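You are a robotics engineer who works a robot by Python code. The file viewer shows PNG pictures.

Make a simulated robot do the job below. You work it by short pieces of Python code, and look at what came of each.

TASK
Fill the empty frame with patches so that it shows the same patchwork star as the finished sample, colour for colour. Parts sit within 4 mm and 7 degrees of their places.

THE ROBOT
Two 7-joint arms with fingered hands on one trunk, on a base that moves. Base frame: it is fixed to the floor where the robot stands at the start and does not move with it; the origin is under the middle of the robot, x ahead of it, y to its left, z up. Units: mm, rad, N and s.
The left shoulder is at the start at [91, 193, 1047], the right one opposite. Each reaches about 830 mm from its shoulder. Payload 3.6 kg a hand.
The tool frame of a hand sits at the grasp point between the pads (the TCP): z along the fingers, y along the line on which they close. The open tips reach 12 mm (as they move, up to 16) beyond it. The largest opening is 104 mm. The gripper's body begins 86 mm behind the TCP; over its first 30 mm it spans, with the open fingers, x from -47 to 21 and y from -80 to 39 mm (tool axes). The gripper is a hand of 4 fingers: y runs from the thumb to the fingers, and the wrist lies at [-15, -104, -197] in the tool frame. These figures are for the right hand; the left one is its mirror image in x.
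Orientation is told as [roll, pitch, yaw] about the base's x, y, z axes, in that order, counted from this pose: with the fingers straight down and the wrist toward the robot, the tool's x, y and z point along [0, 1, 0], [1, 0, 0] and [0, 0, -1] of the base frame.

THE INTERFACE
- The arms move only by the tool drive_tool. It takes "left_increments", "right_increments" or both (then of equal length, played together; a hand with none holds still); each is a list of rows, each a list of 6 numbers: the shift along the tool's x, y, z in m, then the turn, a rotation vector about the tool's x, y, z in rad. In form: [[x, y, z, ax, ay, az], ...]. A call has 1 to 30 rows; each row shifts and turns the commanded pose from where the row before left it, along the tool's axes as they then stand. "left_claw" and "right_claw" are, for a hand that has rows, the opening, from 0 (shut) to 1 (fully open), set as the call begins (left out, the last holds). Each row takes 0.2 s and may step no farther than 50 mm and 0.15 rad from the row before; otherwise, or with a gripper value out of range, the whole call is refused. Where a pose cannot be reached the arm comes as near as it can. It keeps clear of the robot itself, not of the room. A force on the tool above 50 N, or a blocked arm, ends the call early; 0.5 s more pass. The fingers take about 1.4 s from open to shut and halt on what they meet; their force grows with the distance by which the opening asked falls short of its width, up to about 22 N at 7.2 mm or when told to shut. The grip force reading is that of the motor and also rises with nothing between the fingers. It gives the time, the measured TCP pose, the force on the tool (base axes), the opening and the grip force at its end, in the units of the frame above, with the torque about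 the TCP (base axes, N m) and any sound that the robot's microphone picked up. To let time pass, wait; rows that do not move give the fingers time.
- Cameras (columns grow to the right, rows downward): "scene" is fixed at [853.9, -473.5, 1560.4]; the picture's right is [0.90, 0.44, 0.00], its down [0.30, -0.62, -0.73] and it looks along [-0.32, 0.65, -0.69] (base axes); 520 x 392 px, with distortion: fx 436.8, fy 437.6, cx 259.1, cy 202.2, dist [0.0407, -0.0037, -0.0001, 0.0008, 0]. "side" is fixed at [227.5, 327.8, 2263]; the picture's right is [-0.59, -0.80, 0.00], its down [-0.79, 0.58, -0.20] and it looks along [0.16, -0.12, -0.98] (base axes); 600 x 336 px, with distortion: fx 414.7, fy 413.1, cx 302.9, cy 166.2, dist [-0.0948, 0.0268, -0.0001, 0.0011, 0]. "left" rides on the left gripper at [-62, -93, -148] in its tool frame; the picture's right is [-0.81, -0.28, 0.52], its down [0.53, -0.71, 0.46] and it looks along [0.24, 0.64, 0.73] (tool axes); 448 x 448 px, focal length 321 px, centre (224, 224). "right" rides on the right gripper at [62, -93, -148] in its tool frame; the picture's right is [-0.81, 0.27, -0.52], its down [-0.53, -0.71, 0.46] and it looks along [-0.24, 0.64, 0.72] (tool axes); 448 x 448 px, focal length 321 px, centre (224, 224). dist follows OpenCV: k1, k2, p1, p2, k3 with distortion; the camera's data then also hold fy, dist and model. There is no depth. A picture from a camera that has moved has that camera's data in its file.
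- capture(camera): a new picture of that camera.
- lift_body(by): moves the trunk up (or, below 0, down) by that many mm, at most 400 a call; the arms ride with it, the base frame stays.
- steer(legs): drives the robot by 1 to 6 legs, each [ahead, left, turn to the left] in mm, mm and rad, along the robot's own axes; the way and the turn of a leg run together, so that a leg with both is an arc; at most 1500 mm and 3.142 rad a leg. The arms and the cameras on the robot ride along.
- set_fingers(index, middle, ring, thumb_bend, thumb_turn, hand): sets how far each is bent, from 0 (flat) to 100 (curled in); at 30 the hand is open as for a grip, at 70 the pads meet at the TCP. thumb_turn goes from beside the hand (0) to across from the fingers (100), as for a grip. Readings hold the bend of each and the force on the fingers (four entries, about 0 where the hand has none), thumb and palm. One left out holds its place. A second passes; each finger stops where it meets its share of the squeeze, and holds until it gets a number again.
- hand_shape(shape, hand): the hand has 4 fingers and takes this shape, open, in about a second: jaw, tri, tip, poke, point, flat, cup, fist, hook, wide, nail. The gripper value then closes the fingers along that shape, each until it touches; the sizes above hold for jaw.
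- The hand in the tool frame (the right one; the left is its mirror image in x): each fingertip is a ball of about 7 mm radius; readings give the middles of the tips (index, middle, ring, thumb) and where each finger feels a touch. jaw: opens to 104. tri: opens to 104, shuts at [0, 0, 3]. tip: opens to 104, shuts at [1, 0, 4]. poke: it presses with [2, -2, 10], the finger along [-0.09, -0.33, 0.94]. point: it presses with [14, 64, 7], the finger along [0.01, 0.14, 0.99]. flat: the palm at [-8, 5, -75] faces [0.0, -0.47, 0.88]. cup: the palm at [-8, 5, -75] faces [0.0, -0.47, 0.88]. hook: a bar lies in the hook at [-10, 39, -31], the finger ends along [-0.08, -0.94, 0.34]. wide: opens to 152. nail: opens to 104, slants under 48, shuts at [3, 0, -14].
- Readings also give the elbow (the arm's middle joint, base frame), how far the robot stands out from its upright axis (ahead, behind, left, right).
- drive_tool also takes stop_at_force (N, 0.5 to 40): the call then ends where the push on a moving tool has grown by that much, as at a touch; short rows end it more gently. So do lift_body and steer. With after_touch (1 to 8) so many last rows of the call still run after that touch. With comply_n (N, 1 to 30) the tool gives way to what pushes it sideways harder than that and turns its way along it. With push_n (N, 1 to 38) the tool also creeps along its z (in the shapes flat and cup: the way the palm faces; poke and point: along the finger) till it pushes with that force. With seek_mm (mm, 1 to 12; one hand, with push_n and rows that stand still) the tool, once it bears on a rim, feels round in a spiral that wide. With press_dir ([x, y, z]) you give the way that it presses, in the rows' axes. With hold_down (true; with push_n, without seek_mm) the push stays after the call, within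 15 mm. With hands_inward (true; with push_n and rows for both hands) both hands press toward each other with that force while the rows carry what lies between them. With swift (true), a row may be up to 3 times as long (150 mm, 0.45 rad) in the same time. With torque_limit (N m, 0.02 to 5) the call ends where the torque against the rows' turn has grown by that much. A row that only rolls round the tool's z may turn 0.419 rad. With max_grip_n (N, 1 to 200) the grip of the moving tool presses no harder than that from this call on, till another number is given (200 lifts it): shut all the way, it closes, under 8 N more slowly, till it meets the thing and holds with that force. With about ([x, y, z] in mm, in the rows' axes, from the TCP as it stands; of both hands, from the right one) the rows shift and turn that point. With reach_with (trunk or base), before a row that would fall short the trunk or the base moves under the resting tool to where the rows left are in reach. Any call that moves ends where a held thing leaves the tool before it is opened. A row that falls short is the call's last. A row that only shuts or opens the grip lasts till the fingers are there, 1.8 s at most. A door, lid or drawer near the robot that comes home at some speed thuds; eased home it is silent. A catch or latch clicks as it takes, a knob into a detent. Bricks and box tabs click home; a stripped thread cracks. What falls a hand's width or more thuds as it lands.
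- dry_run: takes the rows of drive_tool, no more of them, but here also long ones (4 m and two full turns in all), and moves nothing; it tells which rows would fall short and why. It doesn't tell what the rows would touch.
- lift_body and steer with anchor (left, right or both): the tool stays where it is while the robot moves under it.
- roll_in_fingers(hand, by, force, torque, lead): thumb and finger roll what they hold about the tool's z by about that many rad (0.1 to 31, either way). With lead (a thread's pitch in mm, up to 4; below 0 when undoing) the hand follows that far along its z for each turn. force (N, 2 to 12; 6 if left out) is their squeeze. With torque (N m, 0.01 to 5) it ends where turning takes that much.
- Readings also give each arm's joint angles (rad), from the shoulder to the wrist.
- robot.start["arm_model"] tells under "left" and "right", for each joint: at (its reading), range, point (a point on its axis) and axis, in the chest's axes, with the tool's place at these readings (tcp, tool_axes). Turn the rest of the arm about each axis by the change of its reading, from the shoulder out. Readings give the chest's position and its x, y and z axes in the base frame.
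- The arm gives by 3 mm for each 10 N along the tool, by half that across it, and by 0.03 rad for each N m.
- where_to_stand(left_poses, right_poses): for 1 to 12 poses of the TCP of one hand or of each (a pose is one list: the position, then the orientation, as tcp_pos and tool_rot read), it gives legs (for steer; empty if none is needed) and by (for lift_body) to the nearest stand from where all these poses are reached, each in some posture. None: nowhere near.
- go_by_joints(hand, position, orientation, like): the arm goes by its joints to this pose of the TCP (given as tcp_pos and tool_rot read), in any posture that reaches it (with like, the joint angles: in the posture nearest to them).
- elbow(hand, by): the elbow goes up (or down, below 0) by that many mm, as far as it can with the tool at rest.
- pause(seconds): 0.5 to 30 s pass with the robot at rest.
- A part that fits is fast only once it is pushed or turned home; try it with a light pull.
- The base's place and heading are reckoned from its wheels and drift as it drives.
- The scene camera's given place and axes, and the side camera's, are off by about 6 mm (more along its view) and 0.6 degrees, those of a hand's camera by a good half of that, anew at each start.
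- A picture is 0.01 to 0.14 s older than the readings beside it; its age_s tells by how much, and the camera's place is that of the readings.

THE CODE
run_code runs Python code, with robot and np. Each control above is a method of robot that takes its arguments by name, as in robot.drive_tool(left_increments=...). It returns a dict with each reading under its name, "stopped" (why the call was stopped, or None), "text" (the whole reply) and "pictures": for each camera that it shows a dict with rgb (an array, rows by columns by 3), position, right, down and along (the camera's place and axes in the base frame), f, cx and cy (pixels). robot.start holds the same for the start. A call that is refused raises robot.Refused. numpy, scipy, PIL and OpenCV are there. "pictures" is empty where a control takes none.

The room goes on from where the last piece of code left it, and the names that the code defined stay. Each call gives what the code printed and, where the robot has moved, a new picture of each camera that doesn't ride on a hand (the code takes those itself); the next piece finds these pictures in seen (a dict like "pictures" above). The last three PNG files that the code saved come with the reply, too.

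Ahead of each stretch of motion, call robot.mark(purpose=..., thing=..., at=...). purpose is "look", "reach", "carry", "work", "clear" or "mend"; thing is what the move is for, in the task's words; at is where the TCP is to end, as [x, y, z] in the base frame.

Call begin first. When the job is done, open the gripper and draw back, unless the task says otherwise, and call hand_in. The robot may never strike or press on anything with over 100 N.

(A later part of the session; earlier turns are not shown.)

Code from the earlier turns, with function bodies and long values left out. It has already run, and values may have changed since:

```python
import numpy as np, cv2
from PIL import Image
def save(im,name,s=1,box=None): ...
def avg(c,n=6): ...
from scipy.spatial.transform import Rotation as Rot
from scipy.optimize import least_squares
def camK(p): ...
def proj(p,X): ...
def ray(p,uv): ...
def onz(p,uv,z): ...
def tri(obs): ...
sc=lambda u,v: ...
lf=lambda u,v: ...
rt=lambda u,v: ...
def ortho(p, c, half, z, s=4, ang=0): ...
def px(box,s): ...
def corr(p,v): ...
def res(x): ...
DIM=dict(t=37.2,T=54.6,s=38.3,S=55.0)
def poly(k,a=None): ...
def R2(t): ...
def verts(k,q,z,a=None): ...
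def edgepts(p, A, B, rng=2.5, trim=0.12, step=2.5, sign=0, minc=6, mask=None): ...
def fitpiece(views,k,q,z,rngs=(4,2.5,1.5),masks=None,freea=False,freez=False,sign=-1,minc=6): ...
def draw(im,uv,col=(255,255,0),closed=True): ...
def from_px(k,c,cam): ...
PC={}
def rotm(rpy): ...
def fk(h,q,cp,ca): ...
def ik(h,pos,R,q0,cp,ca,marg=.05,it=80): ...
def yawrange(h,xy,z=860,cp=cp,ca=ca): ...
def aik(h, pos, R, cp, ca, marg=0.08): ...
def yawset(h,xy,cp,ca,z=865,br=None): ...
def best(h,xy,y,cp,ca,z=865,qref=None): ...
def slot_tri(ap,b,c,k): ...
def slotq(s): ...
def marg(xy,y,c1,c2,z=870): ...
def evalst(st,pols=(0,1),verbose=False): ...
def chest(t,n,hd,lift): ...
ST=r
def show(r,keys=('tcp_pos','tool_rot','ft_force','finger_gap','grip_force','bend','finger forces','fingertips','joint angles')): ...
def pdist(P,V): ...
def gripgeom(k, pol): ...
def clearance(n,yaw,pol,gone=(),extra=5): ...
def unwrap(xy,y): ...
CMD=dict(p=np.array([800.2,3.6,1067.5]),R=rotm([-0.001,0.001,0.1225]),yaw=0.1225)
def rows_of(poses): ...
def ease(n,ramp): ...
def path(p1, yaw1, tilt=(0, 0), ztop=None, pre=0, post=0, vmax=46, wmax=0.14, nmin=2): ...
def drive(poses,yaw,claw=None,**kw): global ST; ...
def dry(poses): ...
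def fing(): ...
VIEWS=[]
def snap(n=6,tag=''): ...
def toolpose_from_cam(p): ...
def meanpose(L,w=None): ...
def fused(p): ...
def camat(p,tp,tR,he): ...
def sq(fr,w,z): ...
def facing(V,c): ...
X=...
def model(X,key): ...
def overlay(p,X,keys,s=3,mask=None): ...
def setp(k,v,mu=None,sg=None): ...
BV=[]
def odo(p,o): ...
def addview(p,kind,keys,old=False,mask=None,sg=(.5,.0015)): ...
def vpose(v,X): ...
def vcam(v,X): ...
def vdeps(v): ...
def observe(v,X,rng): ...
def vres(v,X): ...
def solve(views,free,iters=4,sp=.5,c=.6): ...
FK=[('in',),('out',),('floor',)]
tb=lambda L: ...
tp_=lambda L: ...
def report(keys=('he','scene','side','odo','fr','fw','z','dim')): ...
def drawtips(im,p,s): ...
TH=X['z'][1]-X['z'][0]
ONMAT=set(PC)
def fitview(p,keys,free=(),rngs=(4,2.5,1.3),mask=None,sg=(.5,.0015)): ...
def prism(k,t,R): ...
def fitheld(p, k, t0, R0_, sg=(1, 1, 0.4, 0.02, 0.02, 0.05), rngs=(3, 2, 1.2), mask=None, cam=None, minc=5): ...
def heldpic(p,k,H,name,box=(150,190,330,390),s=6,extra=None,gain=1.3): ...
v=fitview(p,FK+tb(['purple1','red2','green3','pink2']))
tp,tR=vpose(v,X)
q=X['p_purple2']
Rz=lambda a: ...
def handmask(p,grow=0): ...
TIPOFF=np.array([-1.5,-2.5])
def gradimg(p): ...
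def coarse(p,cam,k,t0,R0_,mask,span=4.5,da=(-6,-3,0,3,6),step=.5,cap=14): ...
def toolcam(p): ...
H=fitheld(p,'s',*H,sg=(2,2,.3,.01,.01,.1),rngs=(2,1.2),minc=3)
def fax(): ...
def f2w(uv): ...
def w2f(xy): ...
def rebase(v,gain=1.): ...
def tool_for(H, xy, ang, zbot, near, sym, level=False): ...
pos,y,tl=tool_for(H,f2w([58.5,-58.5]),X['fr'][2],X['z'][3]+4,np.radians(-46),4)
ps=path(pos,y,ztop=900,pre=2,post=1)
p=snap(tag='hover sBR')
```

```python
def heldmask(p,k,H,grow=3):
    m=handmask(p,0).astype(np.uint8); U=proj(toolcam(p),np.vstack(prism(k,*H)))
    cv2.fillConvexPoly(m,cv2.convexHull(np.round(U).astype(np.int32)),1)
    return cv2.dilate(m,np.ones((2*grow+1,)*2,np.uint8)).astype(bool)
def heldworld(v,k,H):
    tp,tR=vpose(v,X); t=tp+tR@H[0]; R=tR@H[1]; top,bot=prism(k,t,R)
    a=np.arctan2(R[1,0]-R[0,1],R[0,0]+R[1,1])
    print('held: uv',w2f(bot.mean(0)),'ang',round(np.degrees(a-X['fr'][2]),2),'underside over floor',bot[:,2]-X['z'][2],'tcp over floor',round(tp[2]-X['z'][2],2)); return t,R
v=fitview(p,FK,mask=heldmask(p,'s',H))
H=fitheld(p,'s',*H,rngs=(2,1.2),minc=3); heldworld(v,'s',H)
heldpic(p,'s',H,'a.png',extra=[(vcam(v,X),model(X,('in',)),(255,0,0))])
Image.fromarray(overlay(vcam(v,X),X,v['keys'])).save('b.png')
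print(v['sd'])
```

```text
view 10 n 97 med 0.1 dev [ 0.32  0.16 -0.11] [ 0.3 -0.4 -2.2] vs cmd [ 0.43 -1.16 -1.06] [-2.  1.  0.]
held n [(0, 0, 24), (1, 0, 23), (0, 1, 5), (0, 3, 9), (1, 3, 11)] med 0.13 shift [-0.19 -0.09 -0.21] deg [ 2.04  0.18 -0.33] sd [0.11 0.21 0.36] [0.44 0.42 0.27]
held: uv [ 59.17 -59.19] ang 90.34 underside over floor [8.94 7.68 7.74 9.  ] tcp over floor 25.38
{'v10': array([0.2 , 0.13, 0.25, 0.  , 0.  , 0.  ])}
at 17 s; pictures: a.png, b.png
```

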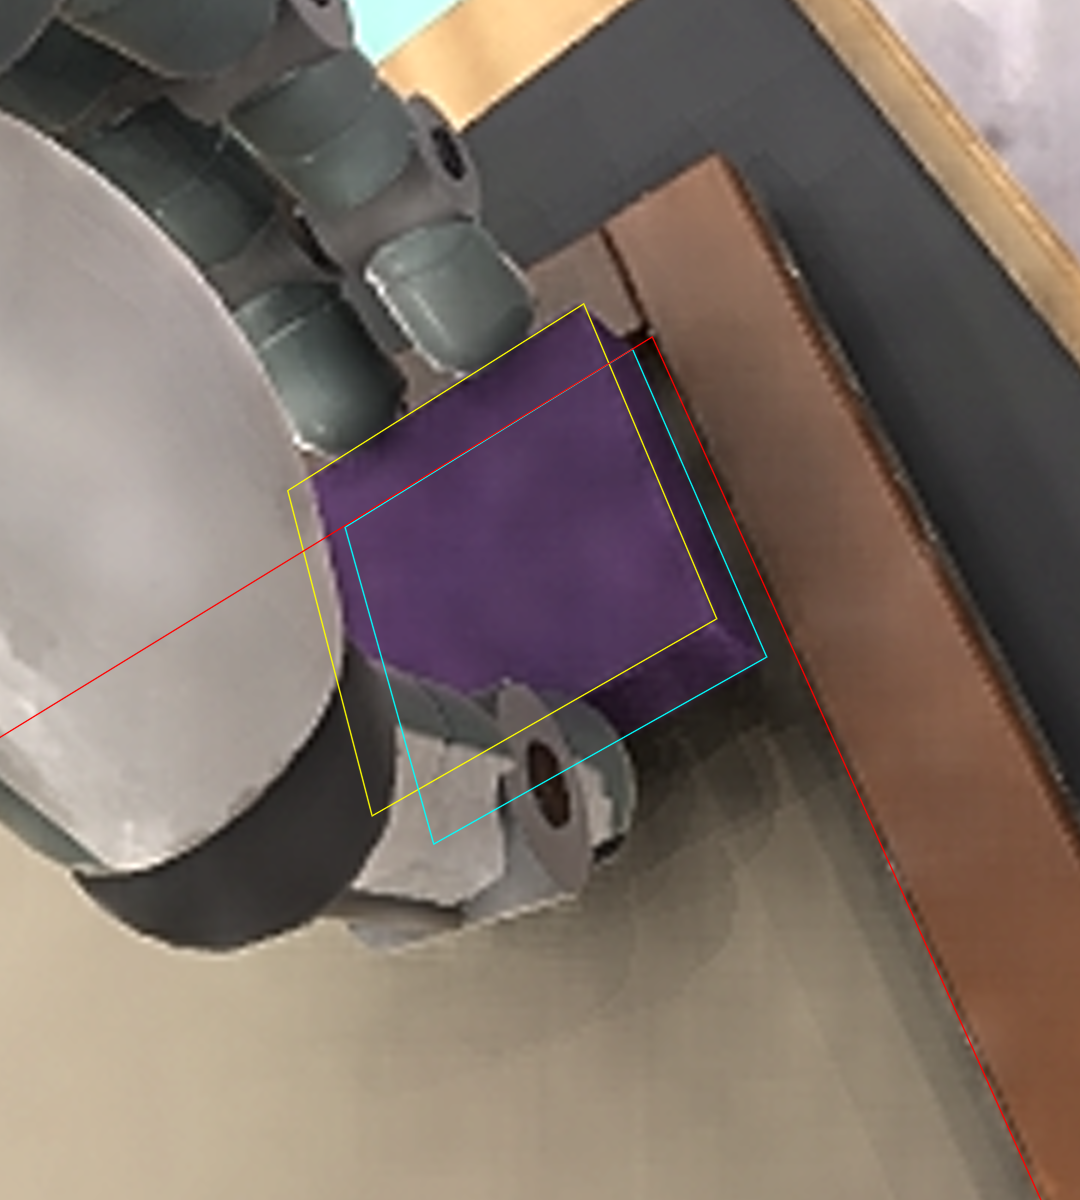

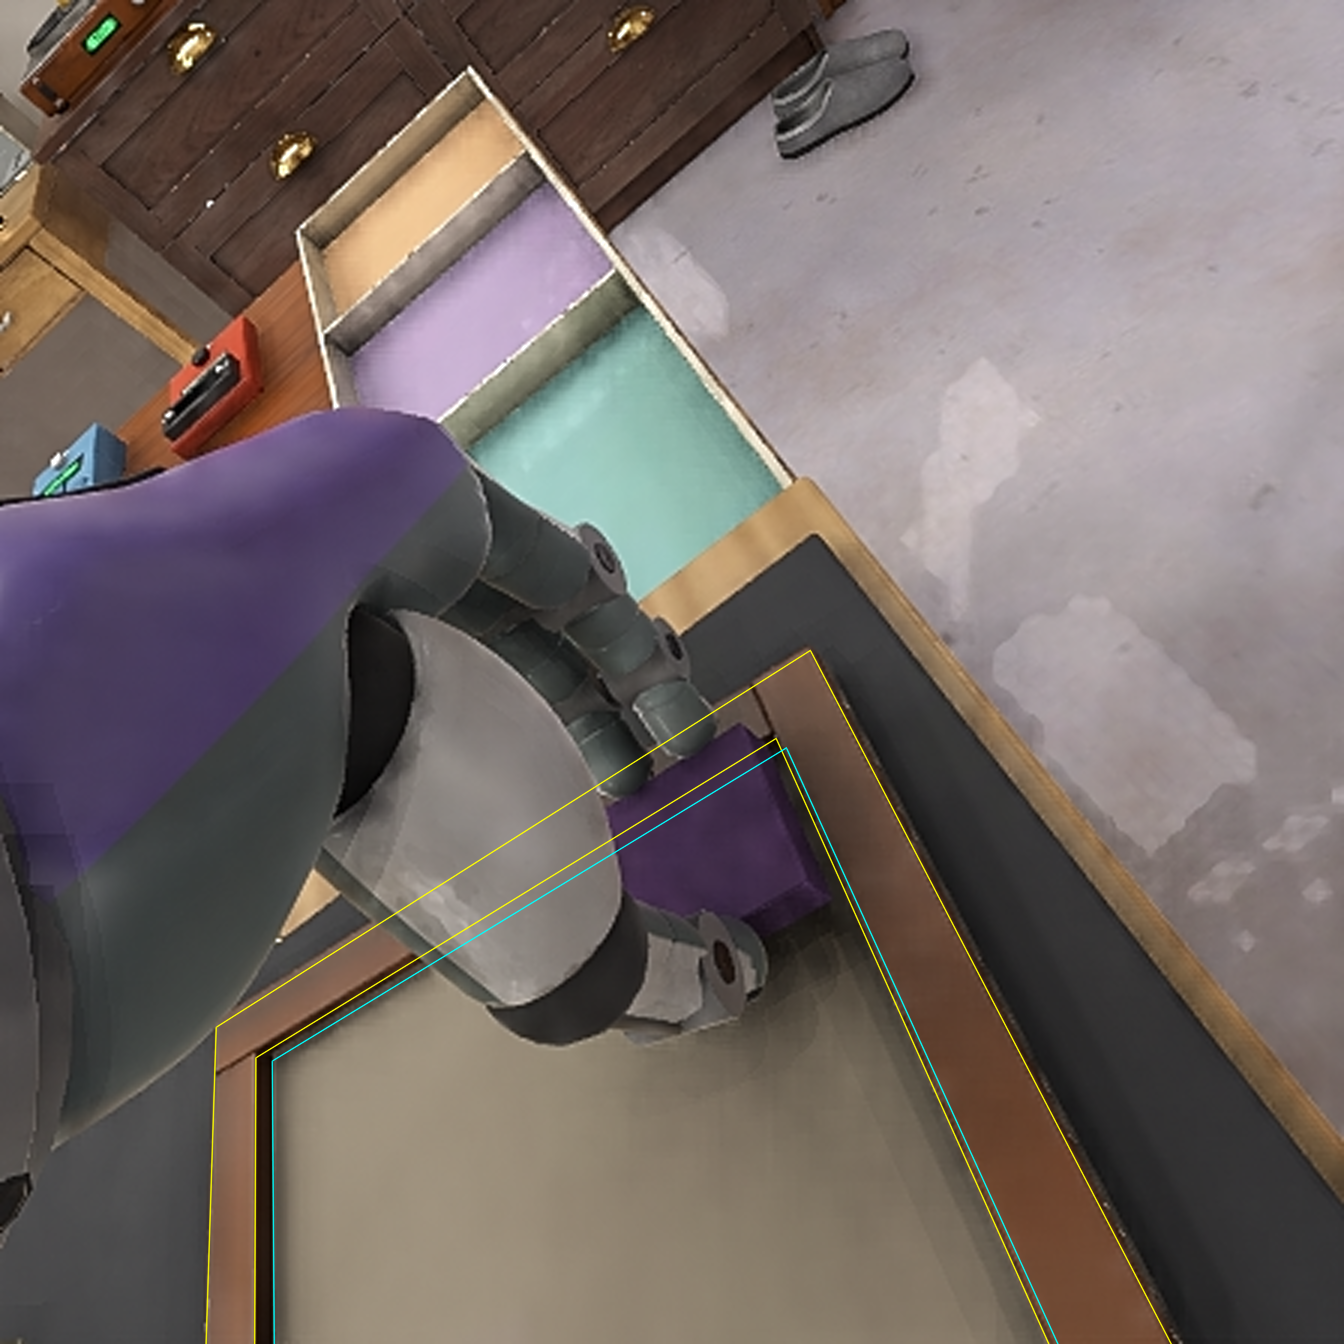

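```python
H=fitheld(VIEWS[2],'s',np.array([-0.08,2.78,6.12]),vpose(BV[9],X)[1].T@Rz(X['p_purple2'][2]),sg=(1,1,.15,.003,.003,.05),rngs=(1.5,1.2),minc=3)
H=fitheld(p,'s',*H,sg=(.7,.7,.2,.004,.004,.03),rngs=(1.5,1.2),minc=3); heldworld(v,'s',H)
rebase(v,1.)
pos,y,tl=tool_for(H,f2w([60.5,-60.5]),X['fr'][2],X['z'][2]+1.0,CMD['yaw'],4)
p0=CMD['p'].copy(); R_=rotm([0,0,y])
ps=[(np.r_[p0[:2]+(pos-p0)[:2]*a,p0[2]+(pos-p0)[2]*b],R_) for a,b in[(0,.35),(.2,.7),(.6,.9),(1,1),(1,1)]]
r=drive(ps,y); fing()
p=snap(tag='down sBR'); v=fitview(p,FK,mask=heldmask(p,'s',H))
H=fitheld(p,'s',*H,sg=(.7,.7,.2,.004,.004,.03),rngs=(1.5,1.2),minc=3); heldworld(v,'s',H)
heldpic(p,'s',H,'a.png',extra=[(vcam(v,X),model(X,('in',)),(255,0,0))])
```

```text
held n [(0, 0, 24), (1, 0, 23), (0, 1, 4), (0, 3, 9), (1, 3, 11)] med 0.13 shift [-0.02 -0.06  0.01] deg [-0.07  0.    0.22] sd [0.06 0.12 0.15] [0.16 0.16 0.26]
held n [(0, 0, 24), (1, 0, 23), (0, 1, 5), (0, 3, 9), (1, 3, 11)] med 0.11 shift [-0.13 -0.04  0.03] deg [0.14 0.03 0.08] sd [0.07 0.13 0.19] [0.22 0.2  0.26]
held: uv [ 59.44 -59.17] ang 90.0 underside over floor [8.32 8.07 8.03 8.29] tcp over floor 25.38
t 17.9 cmd [698.5  -84.94 872.63] off [ 0.5   2.44 -0.13] mrad [-1.  0.  3.] F [-0.2, 0.3, -0.6] gap 36.3 grip 3.9
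[[-9.1, 23.2, 4.4], [7.8, 24.1, 4.0], [25.3, -5.3, -61.8], [-0.4, -26.1, 2.9]] [1.6, 1.5, 0.0, 0.1, 3.1, 0.0] [1.016, 0.881, -1.194, 1.929, 0.944, -0.822, 0.082] [('left_touch', [[-8.9, 19.2, 5.2], [8.0, 18.9, 4.8], None, [-0.5, -20.6, 4.4]])]
view 11 n 93 med 0.14 dev [-0.33  0.63  0.53] [0.7 0.  0.8] vs cmd [-0.45  1.64  0.64] [-2.  1.  3.]
held n [(0, 0, 24), (1, 0, 23), (0, 1, 6), (0, 3, 9), (1, 3, 11)] med 0.45 shift [-0.22  0.   -0.01] deg [-0.01 -0.46  0.2 ] sd [0.08 0.14 0.19] [0.21 0.21 0.34]
held: uv [ 59.   -60.01] ang 89.98 underside over floor [1.96 1.71 1.35 1.6 ] tcp over floor 18.85
at 18 s; pictures: scene, side, a.png
```

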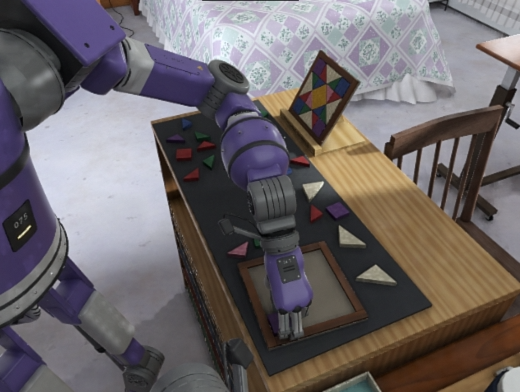

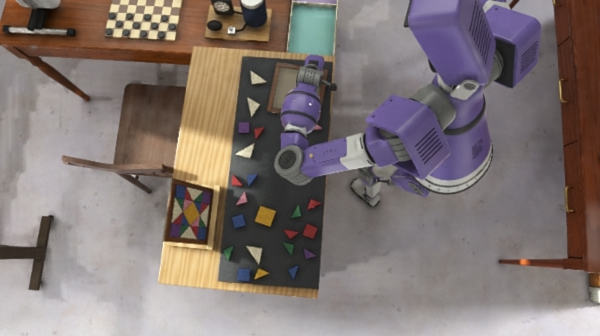

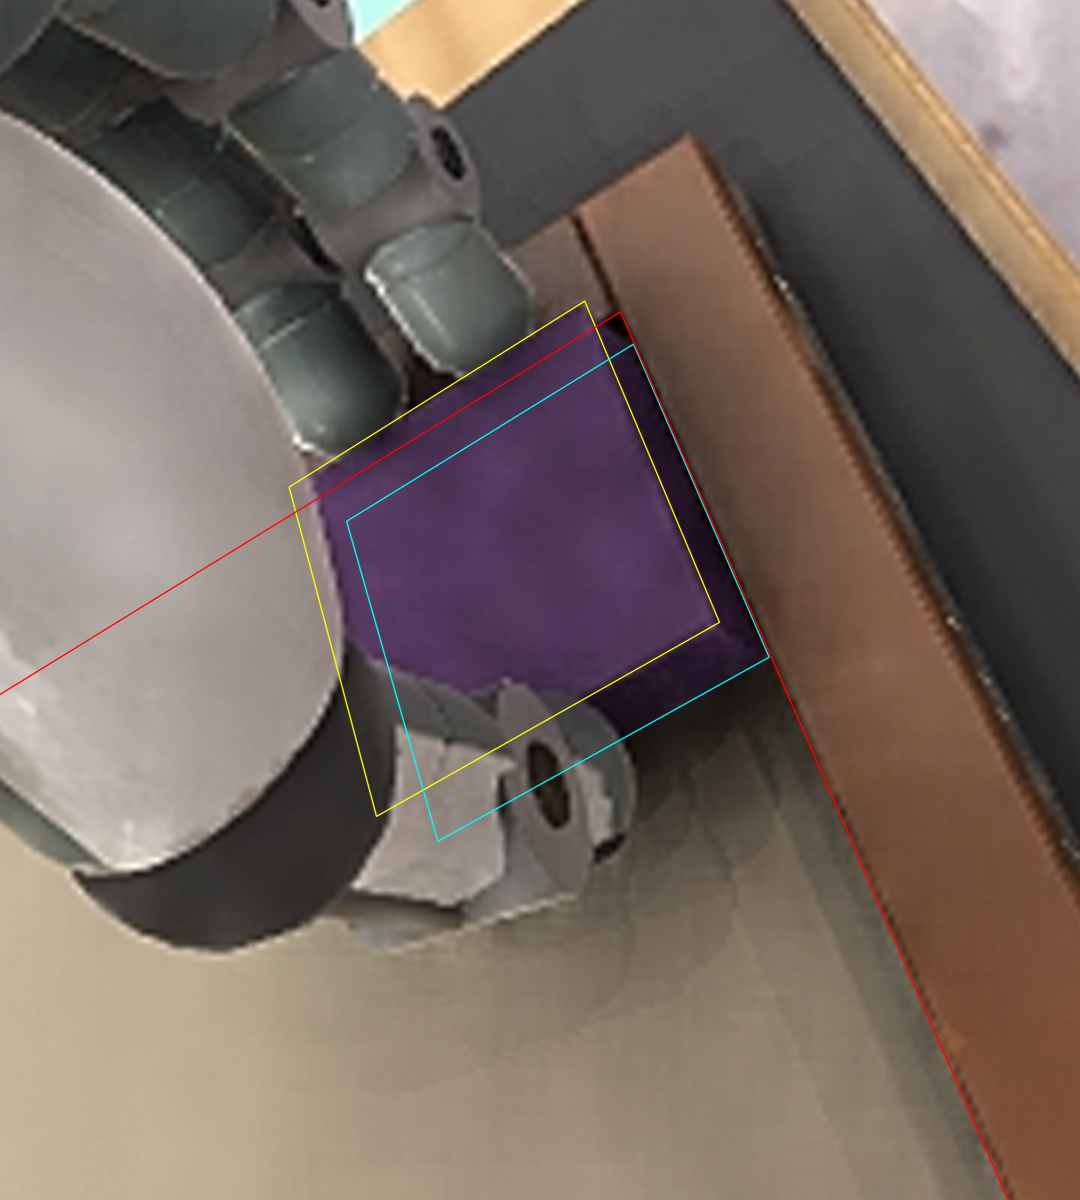

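```python
def nudge(du,dv,dz=0,da=0,n=2):
    u,v_=fax(); d=np.r_[du*u+dv*v_,dz]; p0=CMD['p'].copy(); R0_=CMD['R'].copy()
    return drive([(p0+d*(i+1)/n,Rz(np.radians(da)*(i+1)/n)@R0_) for i in range(n)],CMD['yaw']+np.radians(da))
r=nudge(1.6,-0.7,-0.6); fing()
p=snap(tag='down sBR'); v=fitview(p,FK,mask=heldmask(p,'s',H))
heldworld(v,'s',H)
heldpic(p,'s',H,'a.png',extra=[(vcam(v,X),model(X,('in',)),(255,0,0))])
```

```text
t 18.5 cmd [699.11 -86.57 872.03] off [-0.81  0.77 -0.73] mrad [-1.  0.  3.] F [0.9, 0.6, -0.1] gap 36.1 grip 3.6
[[-9.1, 23.2, 4.4], [7.8, 24.1, 4.0], [25.3, -5.3, -61.8], [-0.4, -26.1, 2.9]] [1.6, 1.9, 0.0, 0.0, 3.4, 0.0] [1.014, 0.874, -1.194, 1.927, 0.937, -0.824, 0.087] [('left_touch', [[-8.9, 18.7, 5.4], [9.0, 18.4, 5.3], None, [-0.2, -19.7, 5.0]])]
view 12 n 92 med 0.13 dev [-0.12  0.58  0.4 ] [0.2 0.1 0.7] vs cmd [-0.67  1.17  0.21] [-2. -0.  4.]
held: uv [ 60.81 -61.17] ang 90.04 underside over floor [0.89 0.69 0.36 0.56] tcp over floor 17.81
at 19 s; pictures: scene, side, a.png
```

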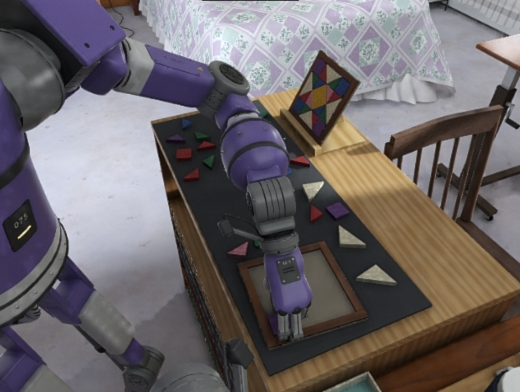

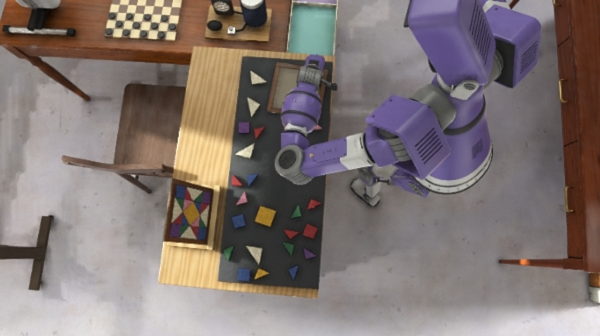

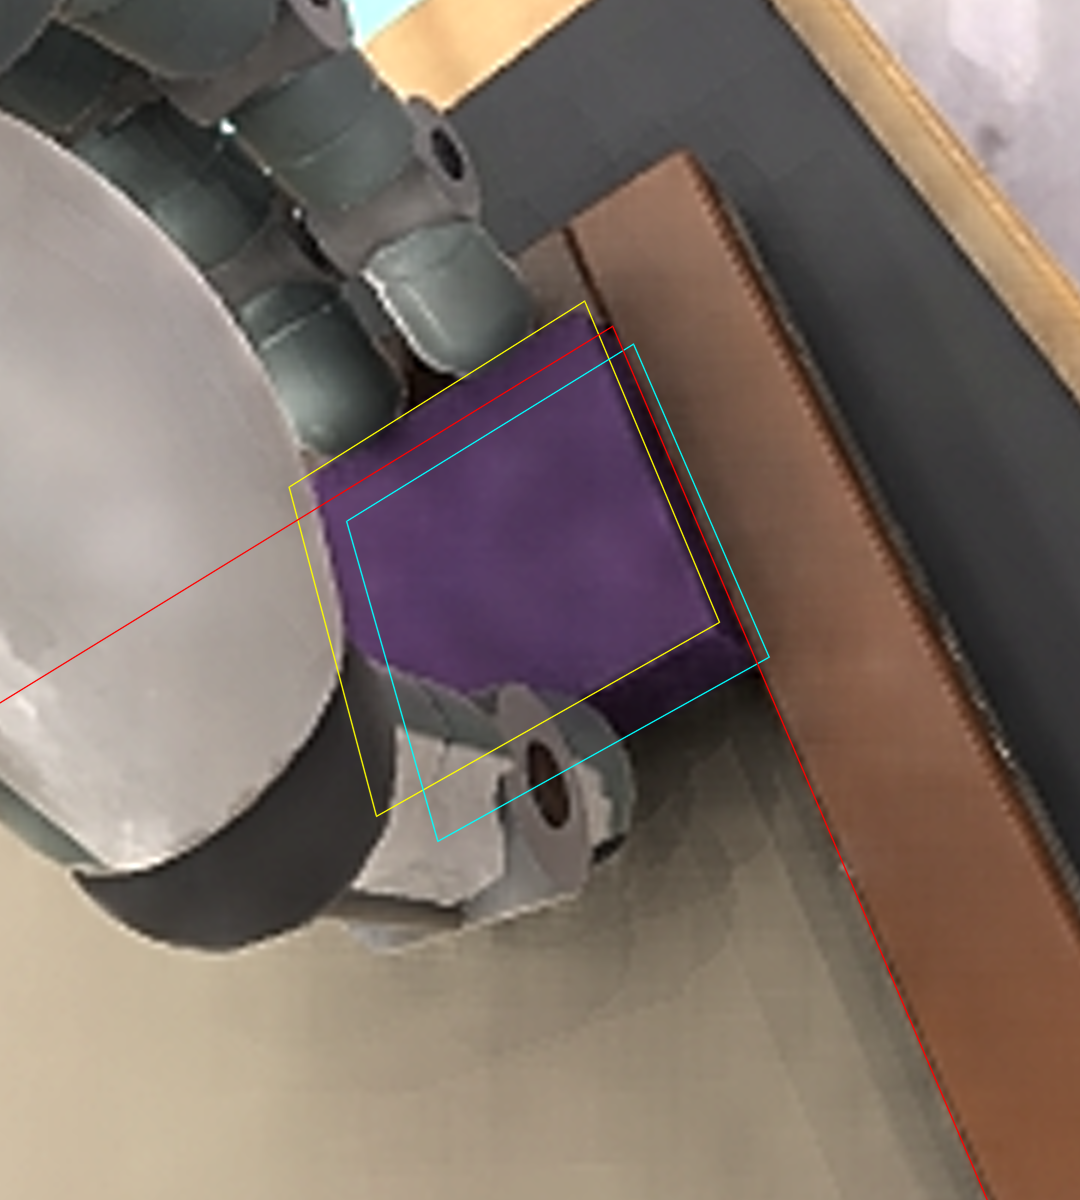

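```python
robot.mark(purpose='clear',thing='purple square patch',at=[float(a) for a in CMD['p']])
r=drive([(CMD['p'],CMD['R'])],CMD['yaw'],claw=0.47); fing()
p=snap(tag='released sBR')
v=fitview(p,FK,mask=heldmask(p,'s',H,5))
tp,tR=vpose(v,X); q=np.r_[f2w([60.8,-60.8]),X['fr'][2]]
ZT=X['z'][2]+TH
def world_fit(v,k,q,z,mask,sg=(1,1,.15,.003,.003,.05),rngs=(2,1.2)):
    t,R=fitheld(v['p'],k,np.r_[q[:2],z],Rz(q[2]),sg=sg,rngs=rngs,mask=mask,cam=vcam(v,X),minc=3)
    a=np.arctan2(R[1,0]-R[0,1],R[0,0]+R[1,1]); print('uv',w2f(t),'ang',round(np.degrees(a-X['fr'][2]),2)); return t,R
t,R=world_fit(v,'s',q,ZT,handmask(p,1))
heldpic(p,'s',(tR.T@(t-tp),tR.T@R),'a.png',extra=[(vcam(v,X),model(X,('in',)),(255,0,0))])
```

```text
t 19.8 cmd [699.11 -86.57 872.03] off [-1.21  0.47 -0.73] mrad [-1.  0.  1.] F [-0.6, -0.4, -0.8] gap 47.2 grip 0.0
[[-8.9, 31.0, 3.9], [7.5, 31.3, 3.0], [25.1, -7.0, -55.5], [-0.4, -32.1, 2.4]] [0.1, 0.2, 0.0, 0.1, 0.0, 0.0] [1.014, 0.876, -1.194, 1.927, 0.937, -0.824, 0.087] []
view 13 n 89 med 0.14 dev [-0.27  0.66  0.39] [0.6 0.1 0.7] vs cmd [-1.23  0.95  0.2 ] [-2. -0.  3.]
held n [(0, 0, 12), (1, 0, 11), (0, 1, 24), (1, 1, 23), (0, 2, 22)] med 0.41 shift [-0.15  0.75 -0.08] deg [ 0.19 -0.17  0.38] sd [0.11 0.08 0.14] [0.16 0.16 0.3 ]
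uv [ 60.16 -60.39] ang 0.38
at 20 s; pictures: scene, side, a.png
```

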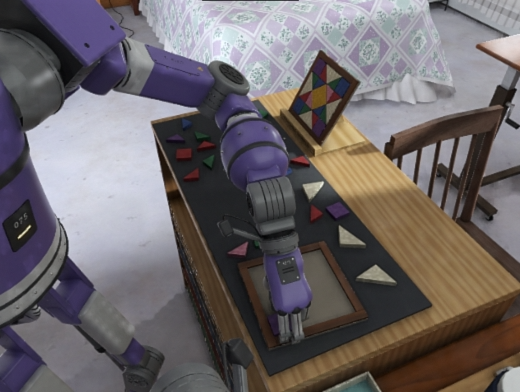

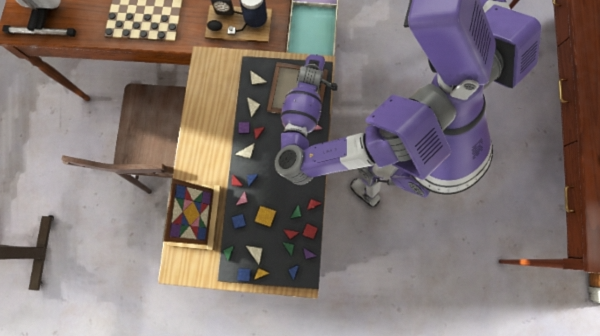

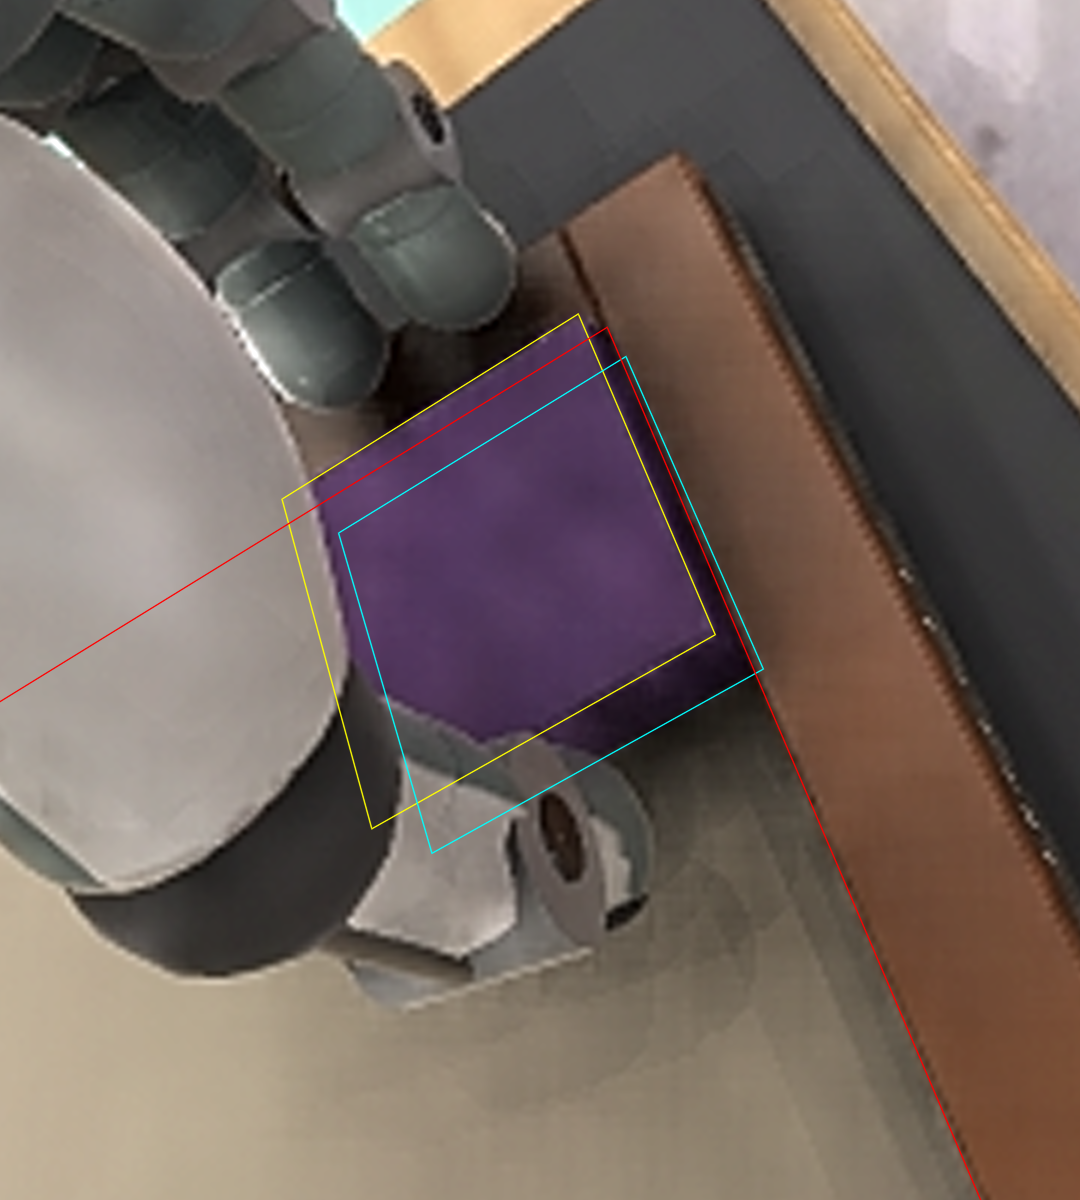

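```python
PLACED={}
_model=model
def model(X,key):
    if key[0] in('ptop','pbot'):
        k=PC[key[1]]['k']; return verts(k,X['q_'+key[1]],X['z'][2]+(X['z'][1]-X['z'][0])*(key[0]=='ptop'),X['dim']['tTsS'.index(k)])
    return _model(X,key)
def vdeps(v):
    d={'left':['he',v['dk']],'right':['heR',v['dk']]}.get(v['kind'],[v['kind']])+(['odo'] if v['old'] else [])
    return d+['fr','fw','z','dim']+sorted({('q_' if k[0][0]=='p' else 'p_')+k[1] for k in v['keys'] if len(k)>1})
def solids(v):
    S=[]
    for n in v.get('onmat',[]): S.append((n,model(X,('top',n))))
    for n in v.get('placed',[]): S.append((n,model(X,('ptop',n))))
    return S
def hidden(P,c,S,skip):
    # is the sight line from P to the camera blocked by a patch (with a small margin)?
    h=np.zeros(len(P),bool)
    for n,V in S:
        if n==skip or np.linalg.norm(P[:,:2]-V.mean(0)[:2],axis=1).min()>90: continue
        zt=V[0,2]; d=np.roll(V,-1,0)-V; nn=np.c_[d[:,1],-d[:,0]]; nn/=np.linalg.norm(nn,axis=1)[:,None]
        for fr_ in (0,.35,.7,1):
            t=np.clip((zt-P[:,2])/(c[2]-P[:,2]),0,1)*fr_; Q_=P[:,:2]+(c[:2]-P[:,:2])*t[:,None]
            h|=(P[:,2]<zt-1)&((np.einsum('ijk,jk->ij',Q_[:,None]-V[None,:,:2],nn)).max(1)<1.6)
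    return h
def observe(v,X,rng):
    cam=vcam(v,X); K,d,R,c=camK(cam); v['obs']=[]; hand=v['kind'] in('left','right'); S=solids(v)
    for key in v['keys']:
        V=model(X,key)
        if ((V-c)@R[2]).min()<40: continue
        f=facing(V,c)
        for e in range(len(V)):
            A,B=V[e],V[(e+1)%len(V)]; mid=(A+B)/2
            a,b,m0,m1=proj(cam,np.array([A,B,mid,mid-[0,0,1]])); t=(b-a)/np.linalg.norm(b-a); nn=np.array([-t[1],t[0]])
            wall=abs((m1-m0)@nn); sign=0; r=rng; lim=2.5 if hand else 2.2
            if key[0] in('bot','pbot'):
                if f[e]<0 or wall*10<5 or not hand: continue
                r=min(rng,wall*10/2.5)
            if key[0] in('top','ptop'):
                if f[e]>0:
                    if .5<wall*10<lim: continue
                    sign=-1; r=min(rng,max(1,wall*10/2))
            if key[0]=='out':
                if f[e]>0 and wall*4>.3:
                    if wall*4<lim: continue
                    sign=-1; r=min(rng,wall*4/2)
                else: sign=-1
            if key[0]=='in':
                if f[e]<0 and wall*4>.3:
                    if wall*4<lim: continue
                    sign=1; r=min(rng,wall*4/2)
                else: sign=-1
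            if key[0]=='floor':
                if f[e]>0 or wall*4<lim: continue
                sign=-1; r=min(rng,wall*4/2)
            E=edgepts(cam,A,B,r,sign=sign,minc=4,mask=v['mask'],step=2.5 if len(key)>1 else 5,trim=.12 if len(key)>1 else .03)
            if not E: continue
            ts=np.array([o[0] for o in E]); U=np.array([o[1] for o in E]); P=A+(B-A)*ts[:,None]
            ok=~hidden(P,c,S,key[1] if len(key)>1 else None)
            if key[0] in('in','floor','pbot','ptop'):
                for n,W in S:
                    if n in v.get('placed',[]) and(len(key)==1 or n!=key[1]): ok&=np.array([pdist(q_,W)>3.5 for q_ in P])
                if key[0]=='pbot': ok&=np.abs(w2f(P)).max(1)<70
            if ok.any(): v['obs'].append((key,e,ts[ok],U[ok],E[0][2]))
def inview(p,names,kind='top',maxd=420):
    cam=camat(p,*fused(p),X['he']); K,d,R,c=camK(cam); out=[]
    for n in names:
        V=model(X,(kind,n))
        if ((V-c)@R[2]).min()<60 or np.linalg.norm(V.mean(0)-c)>maxd: continue
        U=proj(cam,V)
        if ((U>0)&(U<448)).all(1).sum()>=2: out.append(n)
    return out
def fitview(p,free=(),rngs=(4,2.5,1.3),mask=None,skip=(),sg=(.6,.002),init=None):
    on=inview(p,[n for n in ONMAT if n not in skip]); pl=[n for n in PLACED if n not in skip]
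    v=addview(p,'left',FK+tb(on)+[(a,n) for n in pl for a in('ptop','pbot')],mask=handmask(p,2) if mask is None else mask,sg=sg); v['onmat']=on; v['placed']=pl
    if init is not None: X[v['dk']][:]=init
    fr=[v['dk']]+(['p_'+n for n in on] if free=='all' else list(free))
    for rng in rngs:
        observe(v,X,rng); s=solve([v],fr,3,c=max(.6,rng/3))
    r=vres(v,X); v['sd']=s
    print('view',len(BV)-1,'n',len(r),'med',round(float(np.median(np.abs(r))),2) if len(r) else None,'dev',X[v['dk']][:3],np.round(X[v['dk']][3:]*1000,1),'sd',s[v['dk']][:3],'vs cmd',vpose(v,X)[0]-p['cmd'][0],np.round(Rot.from_matrix(vpose(v,X)[1]@p['cmd'][1].T).as_rotvec()*1000))
    return v
def setplaced(n,slot,q):
    setp('q_'+n,q,None,[.7,.7,.02]); PLACED[n]=slot
setplaced('purple2','sBR',np.r_[f2w([60.4,-60.6]),X['fr'][2]])
rebase(BV[12],1.)
GRIP={('s',0):np.array([0,2.8])}   # where the patch's centroid sits in the tool frame when gripped
def pickpose(n,pol,j,h):
    q=X['p_'+n]; k=PC[n]['k']; y=unwrap(q,q[2]+(pol*np.pi if k in 'tT' else j*np.pi/2)); R=rotm([0,0,y])
    return np.r_[q[:2],X['z'][0]+h]-R@np.r_[GRIP[(k,pol)],0],y
def check(ps):
    t=dry(ps)
    if not t.startswith('every row is in reach'): raise RuntimeError(t)
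pos,y=pickpose('purple1',0,2,17)
ps=path(pos+[0,0,22],y,ztop=905,pre=2,post=0); check(ps)
robot.mark(purpose='reach',thing='purple square patch',at=[float(a) for a in pos])
r=drive(ps,y); p=snap(tag='hover purple1'); v=fitview(p,free=['p_purple1'])
print(X['p_purple1'],v['sd']['p_purple1'])
Image.fromarray(overlay(vcam(v,X),X,v['keys'])).save('a.png')
```

```text
t 22.6 cmd [697.93 238.19 887.24] off [ 0.57 -0.59  1.36] mrad [-2.  1. -4.] F [0.0, 0.3, -0.2] gap 48.0 grip 0.0
view 14 n 407 med 0.11 dev [ 0.98 -0.15 -0.2 ] [-0.1  2.8  0.7] sd [0.09 0.07 0.19] vs cmd [ 1.71 -0.25  1.78] [-3.  5. -3.]
[699.98 236.46   2.52] [0.09 0.09 0.01]
at 23 s; pictures: scene, side, a.png
```

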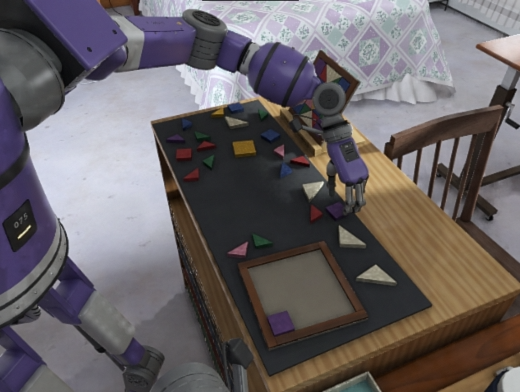

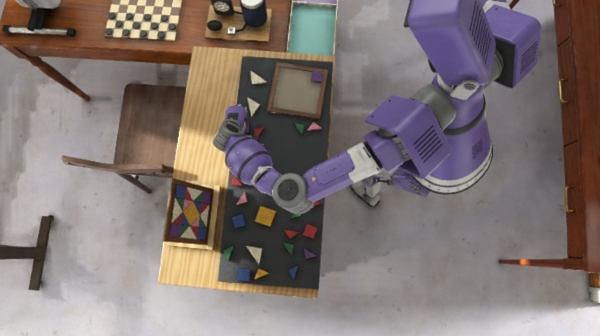

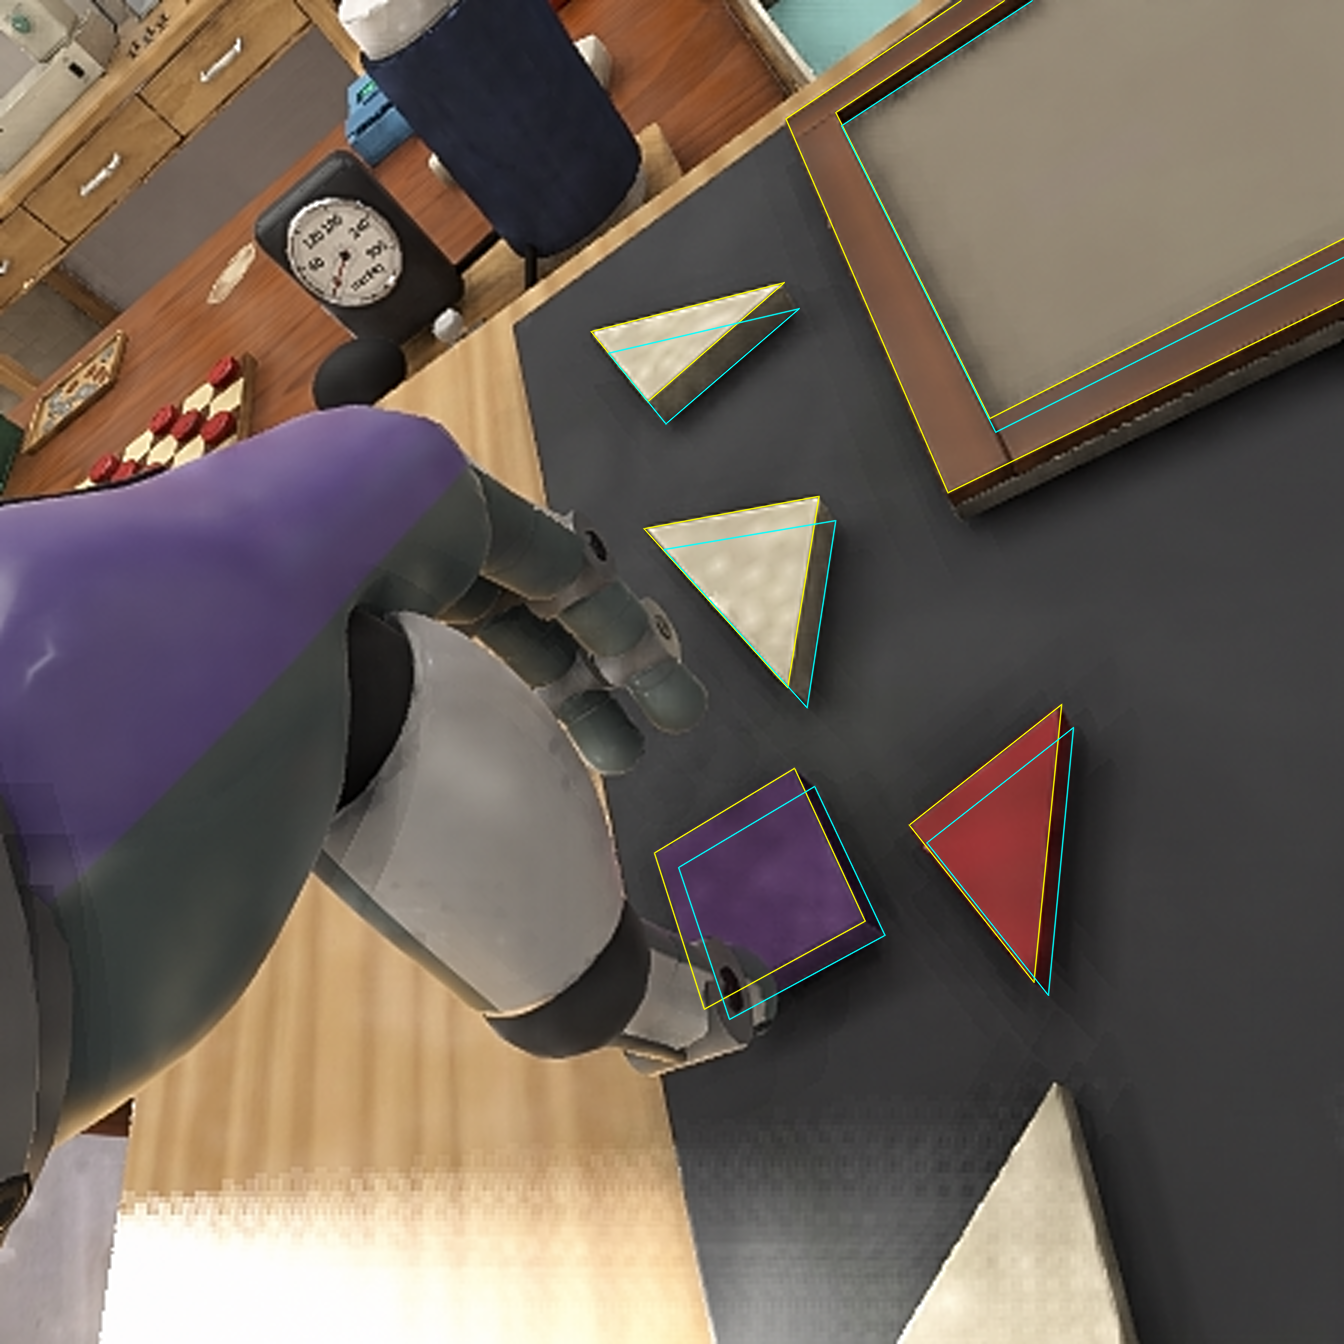

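```python
HG=16.9
def relpose(v,n):
    tp,tR=vpose(v,X); q=X['p_'+n]; return tR.T@(np.r_[q[:2],X['z'][1]]-tp),tR.T@Rz(q[2])
def descend(n,pol,j,v,claw=None,gain=.6,tolx=1.3,toly=2.,tolz=.7,h=None):
    h=HG if h is None else h; k=PC[n]['k']
    rebase(v,gain); pos,y=pickpose(n,pol,j,h); y=CMD['yaw']+(y-CMD['yaw']+np.pi)%(2*np.pi)-np.pi; p0=CMD['p'].copy(); R_=rotm([0,0,y])
    S=Rot.from_matrix(R_@CMD['R'].T).as_rotvec(); R0_=CMD['R'].copy()
    ps=[(np.r_[p0[:2]+(pos-p0)[:2]*a,p0[2]+(pos-p0)[2]*b],Rot.from_rotvec(S*a).as_matrix()@R0_) for a,b in[(.6,.2),(1,.55),(1,.85),(1,.97),(1,1)]]
    drive(ps,y,claw=claw)
    for it in range(3):
        p=snap(4,'down '+n); v=fitview(p,free=['p_'+n],rngs=(3,2,1.3)); t,R=relpose(v,n)
        e=t-np.r_[GRIP[(k,pol)],h-TH]; print('  patch in tool',t,'err',e,ST['left_finger forces'])
        if (abs(e[0])<tolx and abs(e[1])<toly and abs(e[2])<tolz) or it==2: break
        d=vpose(v,X)[1]@e; p0=CMD['p'].copy(); drive([(p0+d*.5,CMD['R']),(p0+d*.9,CMD['R'])],CMD['yaw'])
    rebase(v,.7); return v
def close(n,v,pol,F=4,name='a.png'):
    k=PC[n]['k']; H=relpose(v,n)
    drive([(CMD['p'],CMD['R'])],CMD['yaw'],claw=0,max_grip_n=F); fing()
    p=snap(6,'held '+n); ONMAT.discard(n); v2=fitview(p,mask=heldmask(p,k,H,8),rngs=(2,1.3))
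    tp,tR=vpose(v2,X); q=X['p_'+n]; H=(np.r_[H[0][:2],(tR.T@(np.r_[q[:2],X['z'][1]]-tp))[2]],tR.T@Rz(q[2]))
    H=coarse(p,toolcam(p),k,*H,handmask(p),span=3.5)
    H=fitheld(p,k,*H,sg=(1,1,.15,.003,.003,.05),rngs=(2,1.2),minc=3); print('in hand',H[0])
    heldpic(p,k,H,name,gain=1.5); return H
def carry(n,H,uv,ang,near,zbot,ztop=905):
    k=PC[n]['k']; pos,y,tl=tool_for(H,f2w(uv),X['fr'][2]+ang,zbot,np.radians(near),4 if k in 'sS' else 1)
    ps=path(pos,y,ztop=ztop,pre=2,post=1); check(ps)
    robot.mark(purpose='carry',thing=NAME(n),at=[float(a) for a in pos]); drive(ps,y); fing()
def NAME(n):
    c=PC[n]['col'].replace('blueS','blue'); return c+(' square patch' if PC[n]['k'] in 'sS' else ' triangle patch')
def look_held(n,H,name='b.png',refit=True,sg=(.7,.7,.2,.004,.004,.03)):
    k=PC[n]['k']; p=snap(6,'carry '+n); v=fitview(p,mask=heldmask(p,k,H))
    if refit: H=fitheld(p,k,*H,sg=sg,rngs=(1.5,1.2),minc=3)
    heldworld(v,k,H); c=vcam(v,X)
    heldpic(p,k,H,name,box=(130,170,350,400),s=5,extra=[(c,model(X,('in',)),(255,0,0))]+[(c,model(X,('ptop',m)),(255,0,255)) for m in PLACED]); return v,H
v=descend('purple1',0,2,v)
H=close('purple1',v,0)
assert ST['left_grip_force']>2.5 and ST['left_finger_gap']>33
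carry('purple1',H,[-59,59],0,-46,X['z'][3]+4)
v,H=look_held('purple1',H)
```

```text
t 24.0 cmd [697.71 238.1  865.14] off [-0.71 -0.9   0.36] mrad [ 1.  2. -1.] F [1.2, -0.3, -0.4] gap 48.0 grip 0.0
view 15 n 419 med 0.12 dev [ 0.87  0.58 -0.75] [0.9 3.9 1.9] sd [0.09 0.06 0.18] vs cmd [ 0.98 -1.04 -0.41] [2. 6. 2.]
  patch in tool [0.38 1.56 5.44] err [ 0.38 -1.24 -0.42] [0.0, 0.0, 0.0, 0.0, 0.1, 0.0]
t 25.1 cmd [698.39 237.37 864.85] off [-1.49 -0.17  0.75] mrad [-0. -2. -2.] F [0.8, 1.0, -0.8] gap 36.3 grip 3.9
[[-8.1, 25.3, 4.4], [8.0, 24.1, 3.8], [24.7, -7.8, -58.1], [-0.2, -25.8, 3.5]] [1.5, 1.8, 0.1, 0.0, 3.3, 0.0] [0.955, 1.21, -1.035, 1.264, 1.998, -0.773, -1.093] [('left_touch', [[-9.3, 19.2, 4.1], [8.2, 19.0, 3.6], None, [0.1, -19.3, 4.2]])]
view 16 n 364 med 0.12 dev [ 0.89  0.56 -0.79] [0.8 4.2 1.5] sd [0.09 0.07 0.18] vs cmd [ 0.19 -0.33 -0.07] [0. 2. 0.]
coarse 9.1 [0.  1.5] 0.0
held n [(0, 0, 24), (1, 0, 23), (0, 1, 3), (0, 3, 9), (1, 3, 10)] med 0.12 shift [ 0.   -0.1  -0.02] deg [-0.06 -0.07 -0.54] sd [0.06 0.12 0.15] [0.17 0.16 0.26]
in hand [0.39 2.96 5.46]
t 27.4 cmd [700.38  83.94 880.11] off [-0.58 -0.74 -0.61] mrad [ 8. -8. -6.] F [0.5, 0.7, -0.7] gap 35.6 grip 3.6
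[[-8.9, 23.8, 3.7], [8.0, 24.1, 3.8], [24.2, -5.0, -62.2], [1.1, -25.7, 3.5]] [1.9, 2.2, 0.0, 0.1, 4.0, 0.0] [1.026, 1.173, -1.148, 1.703, 1.602, -0.695, -0.648] [('left_touch', [[-9.5, 19.8, 4.4], [7.9, 18.9, 3.3], None, [0.9, -21.4, 3.5]])]
view 17 n 415 med 0.15 dev [-0.17  0.35  0.44] [0.9 0.4 2.6] sd [0.08 0.06 0.05] vs cmd [-0.7  -1.18  0.14] [ 7. -8. -4.]
held n [(0, 0, 24), (1, 0, 23), (0, 1, 5), (0, 3, 9), (1, 3, 11)] med 0.12 shift [ 0.43 -0.   -0.04] deg [0.18 0.04 1.21] sd [0.07 0.14 0.19] [0.21 0.2  0.26]
held: uv [-58.64  58.28] ang 88.58 underside over floor [9.05 9.21 9.69 9.54] tcp over floor 25.83
at 27 s; pictures: scene, side, a.png, b.png
```

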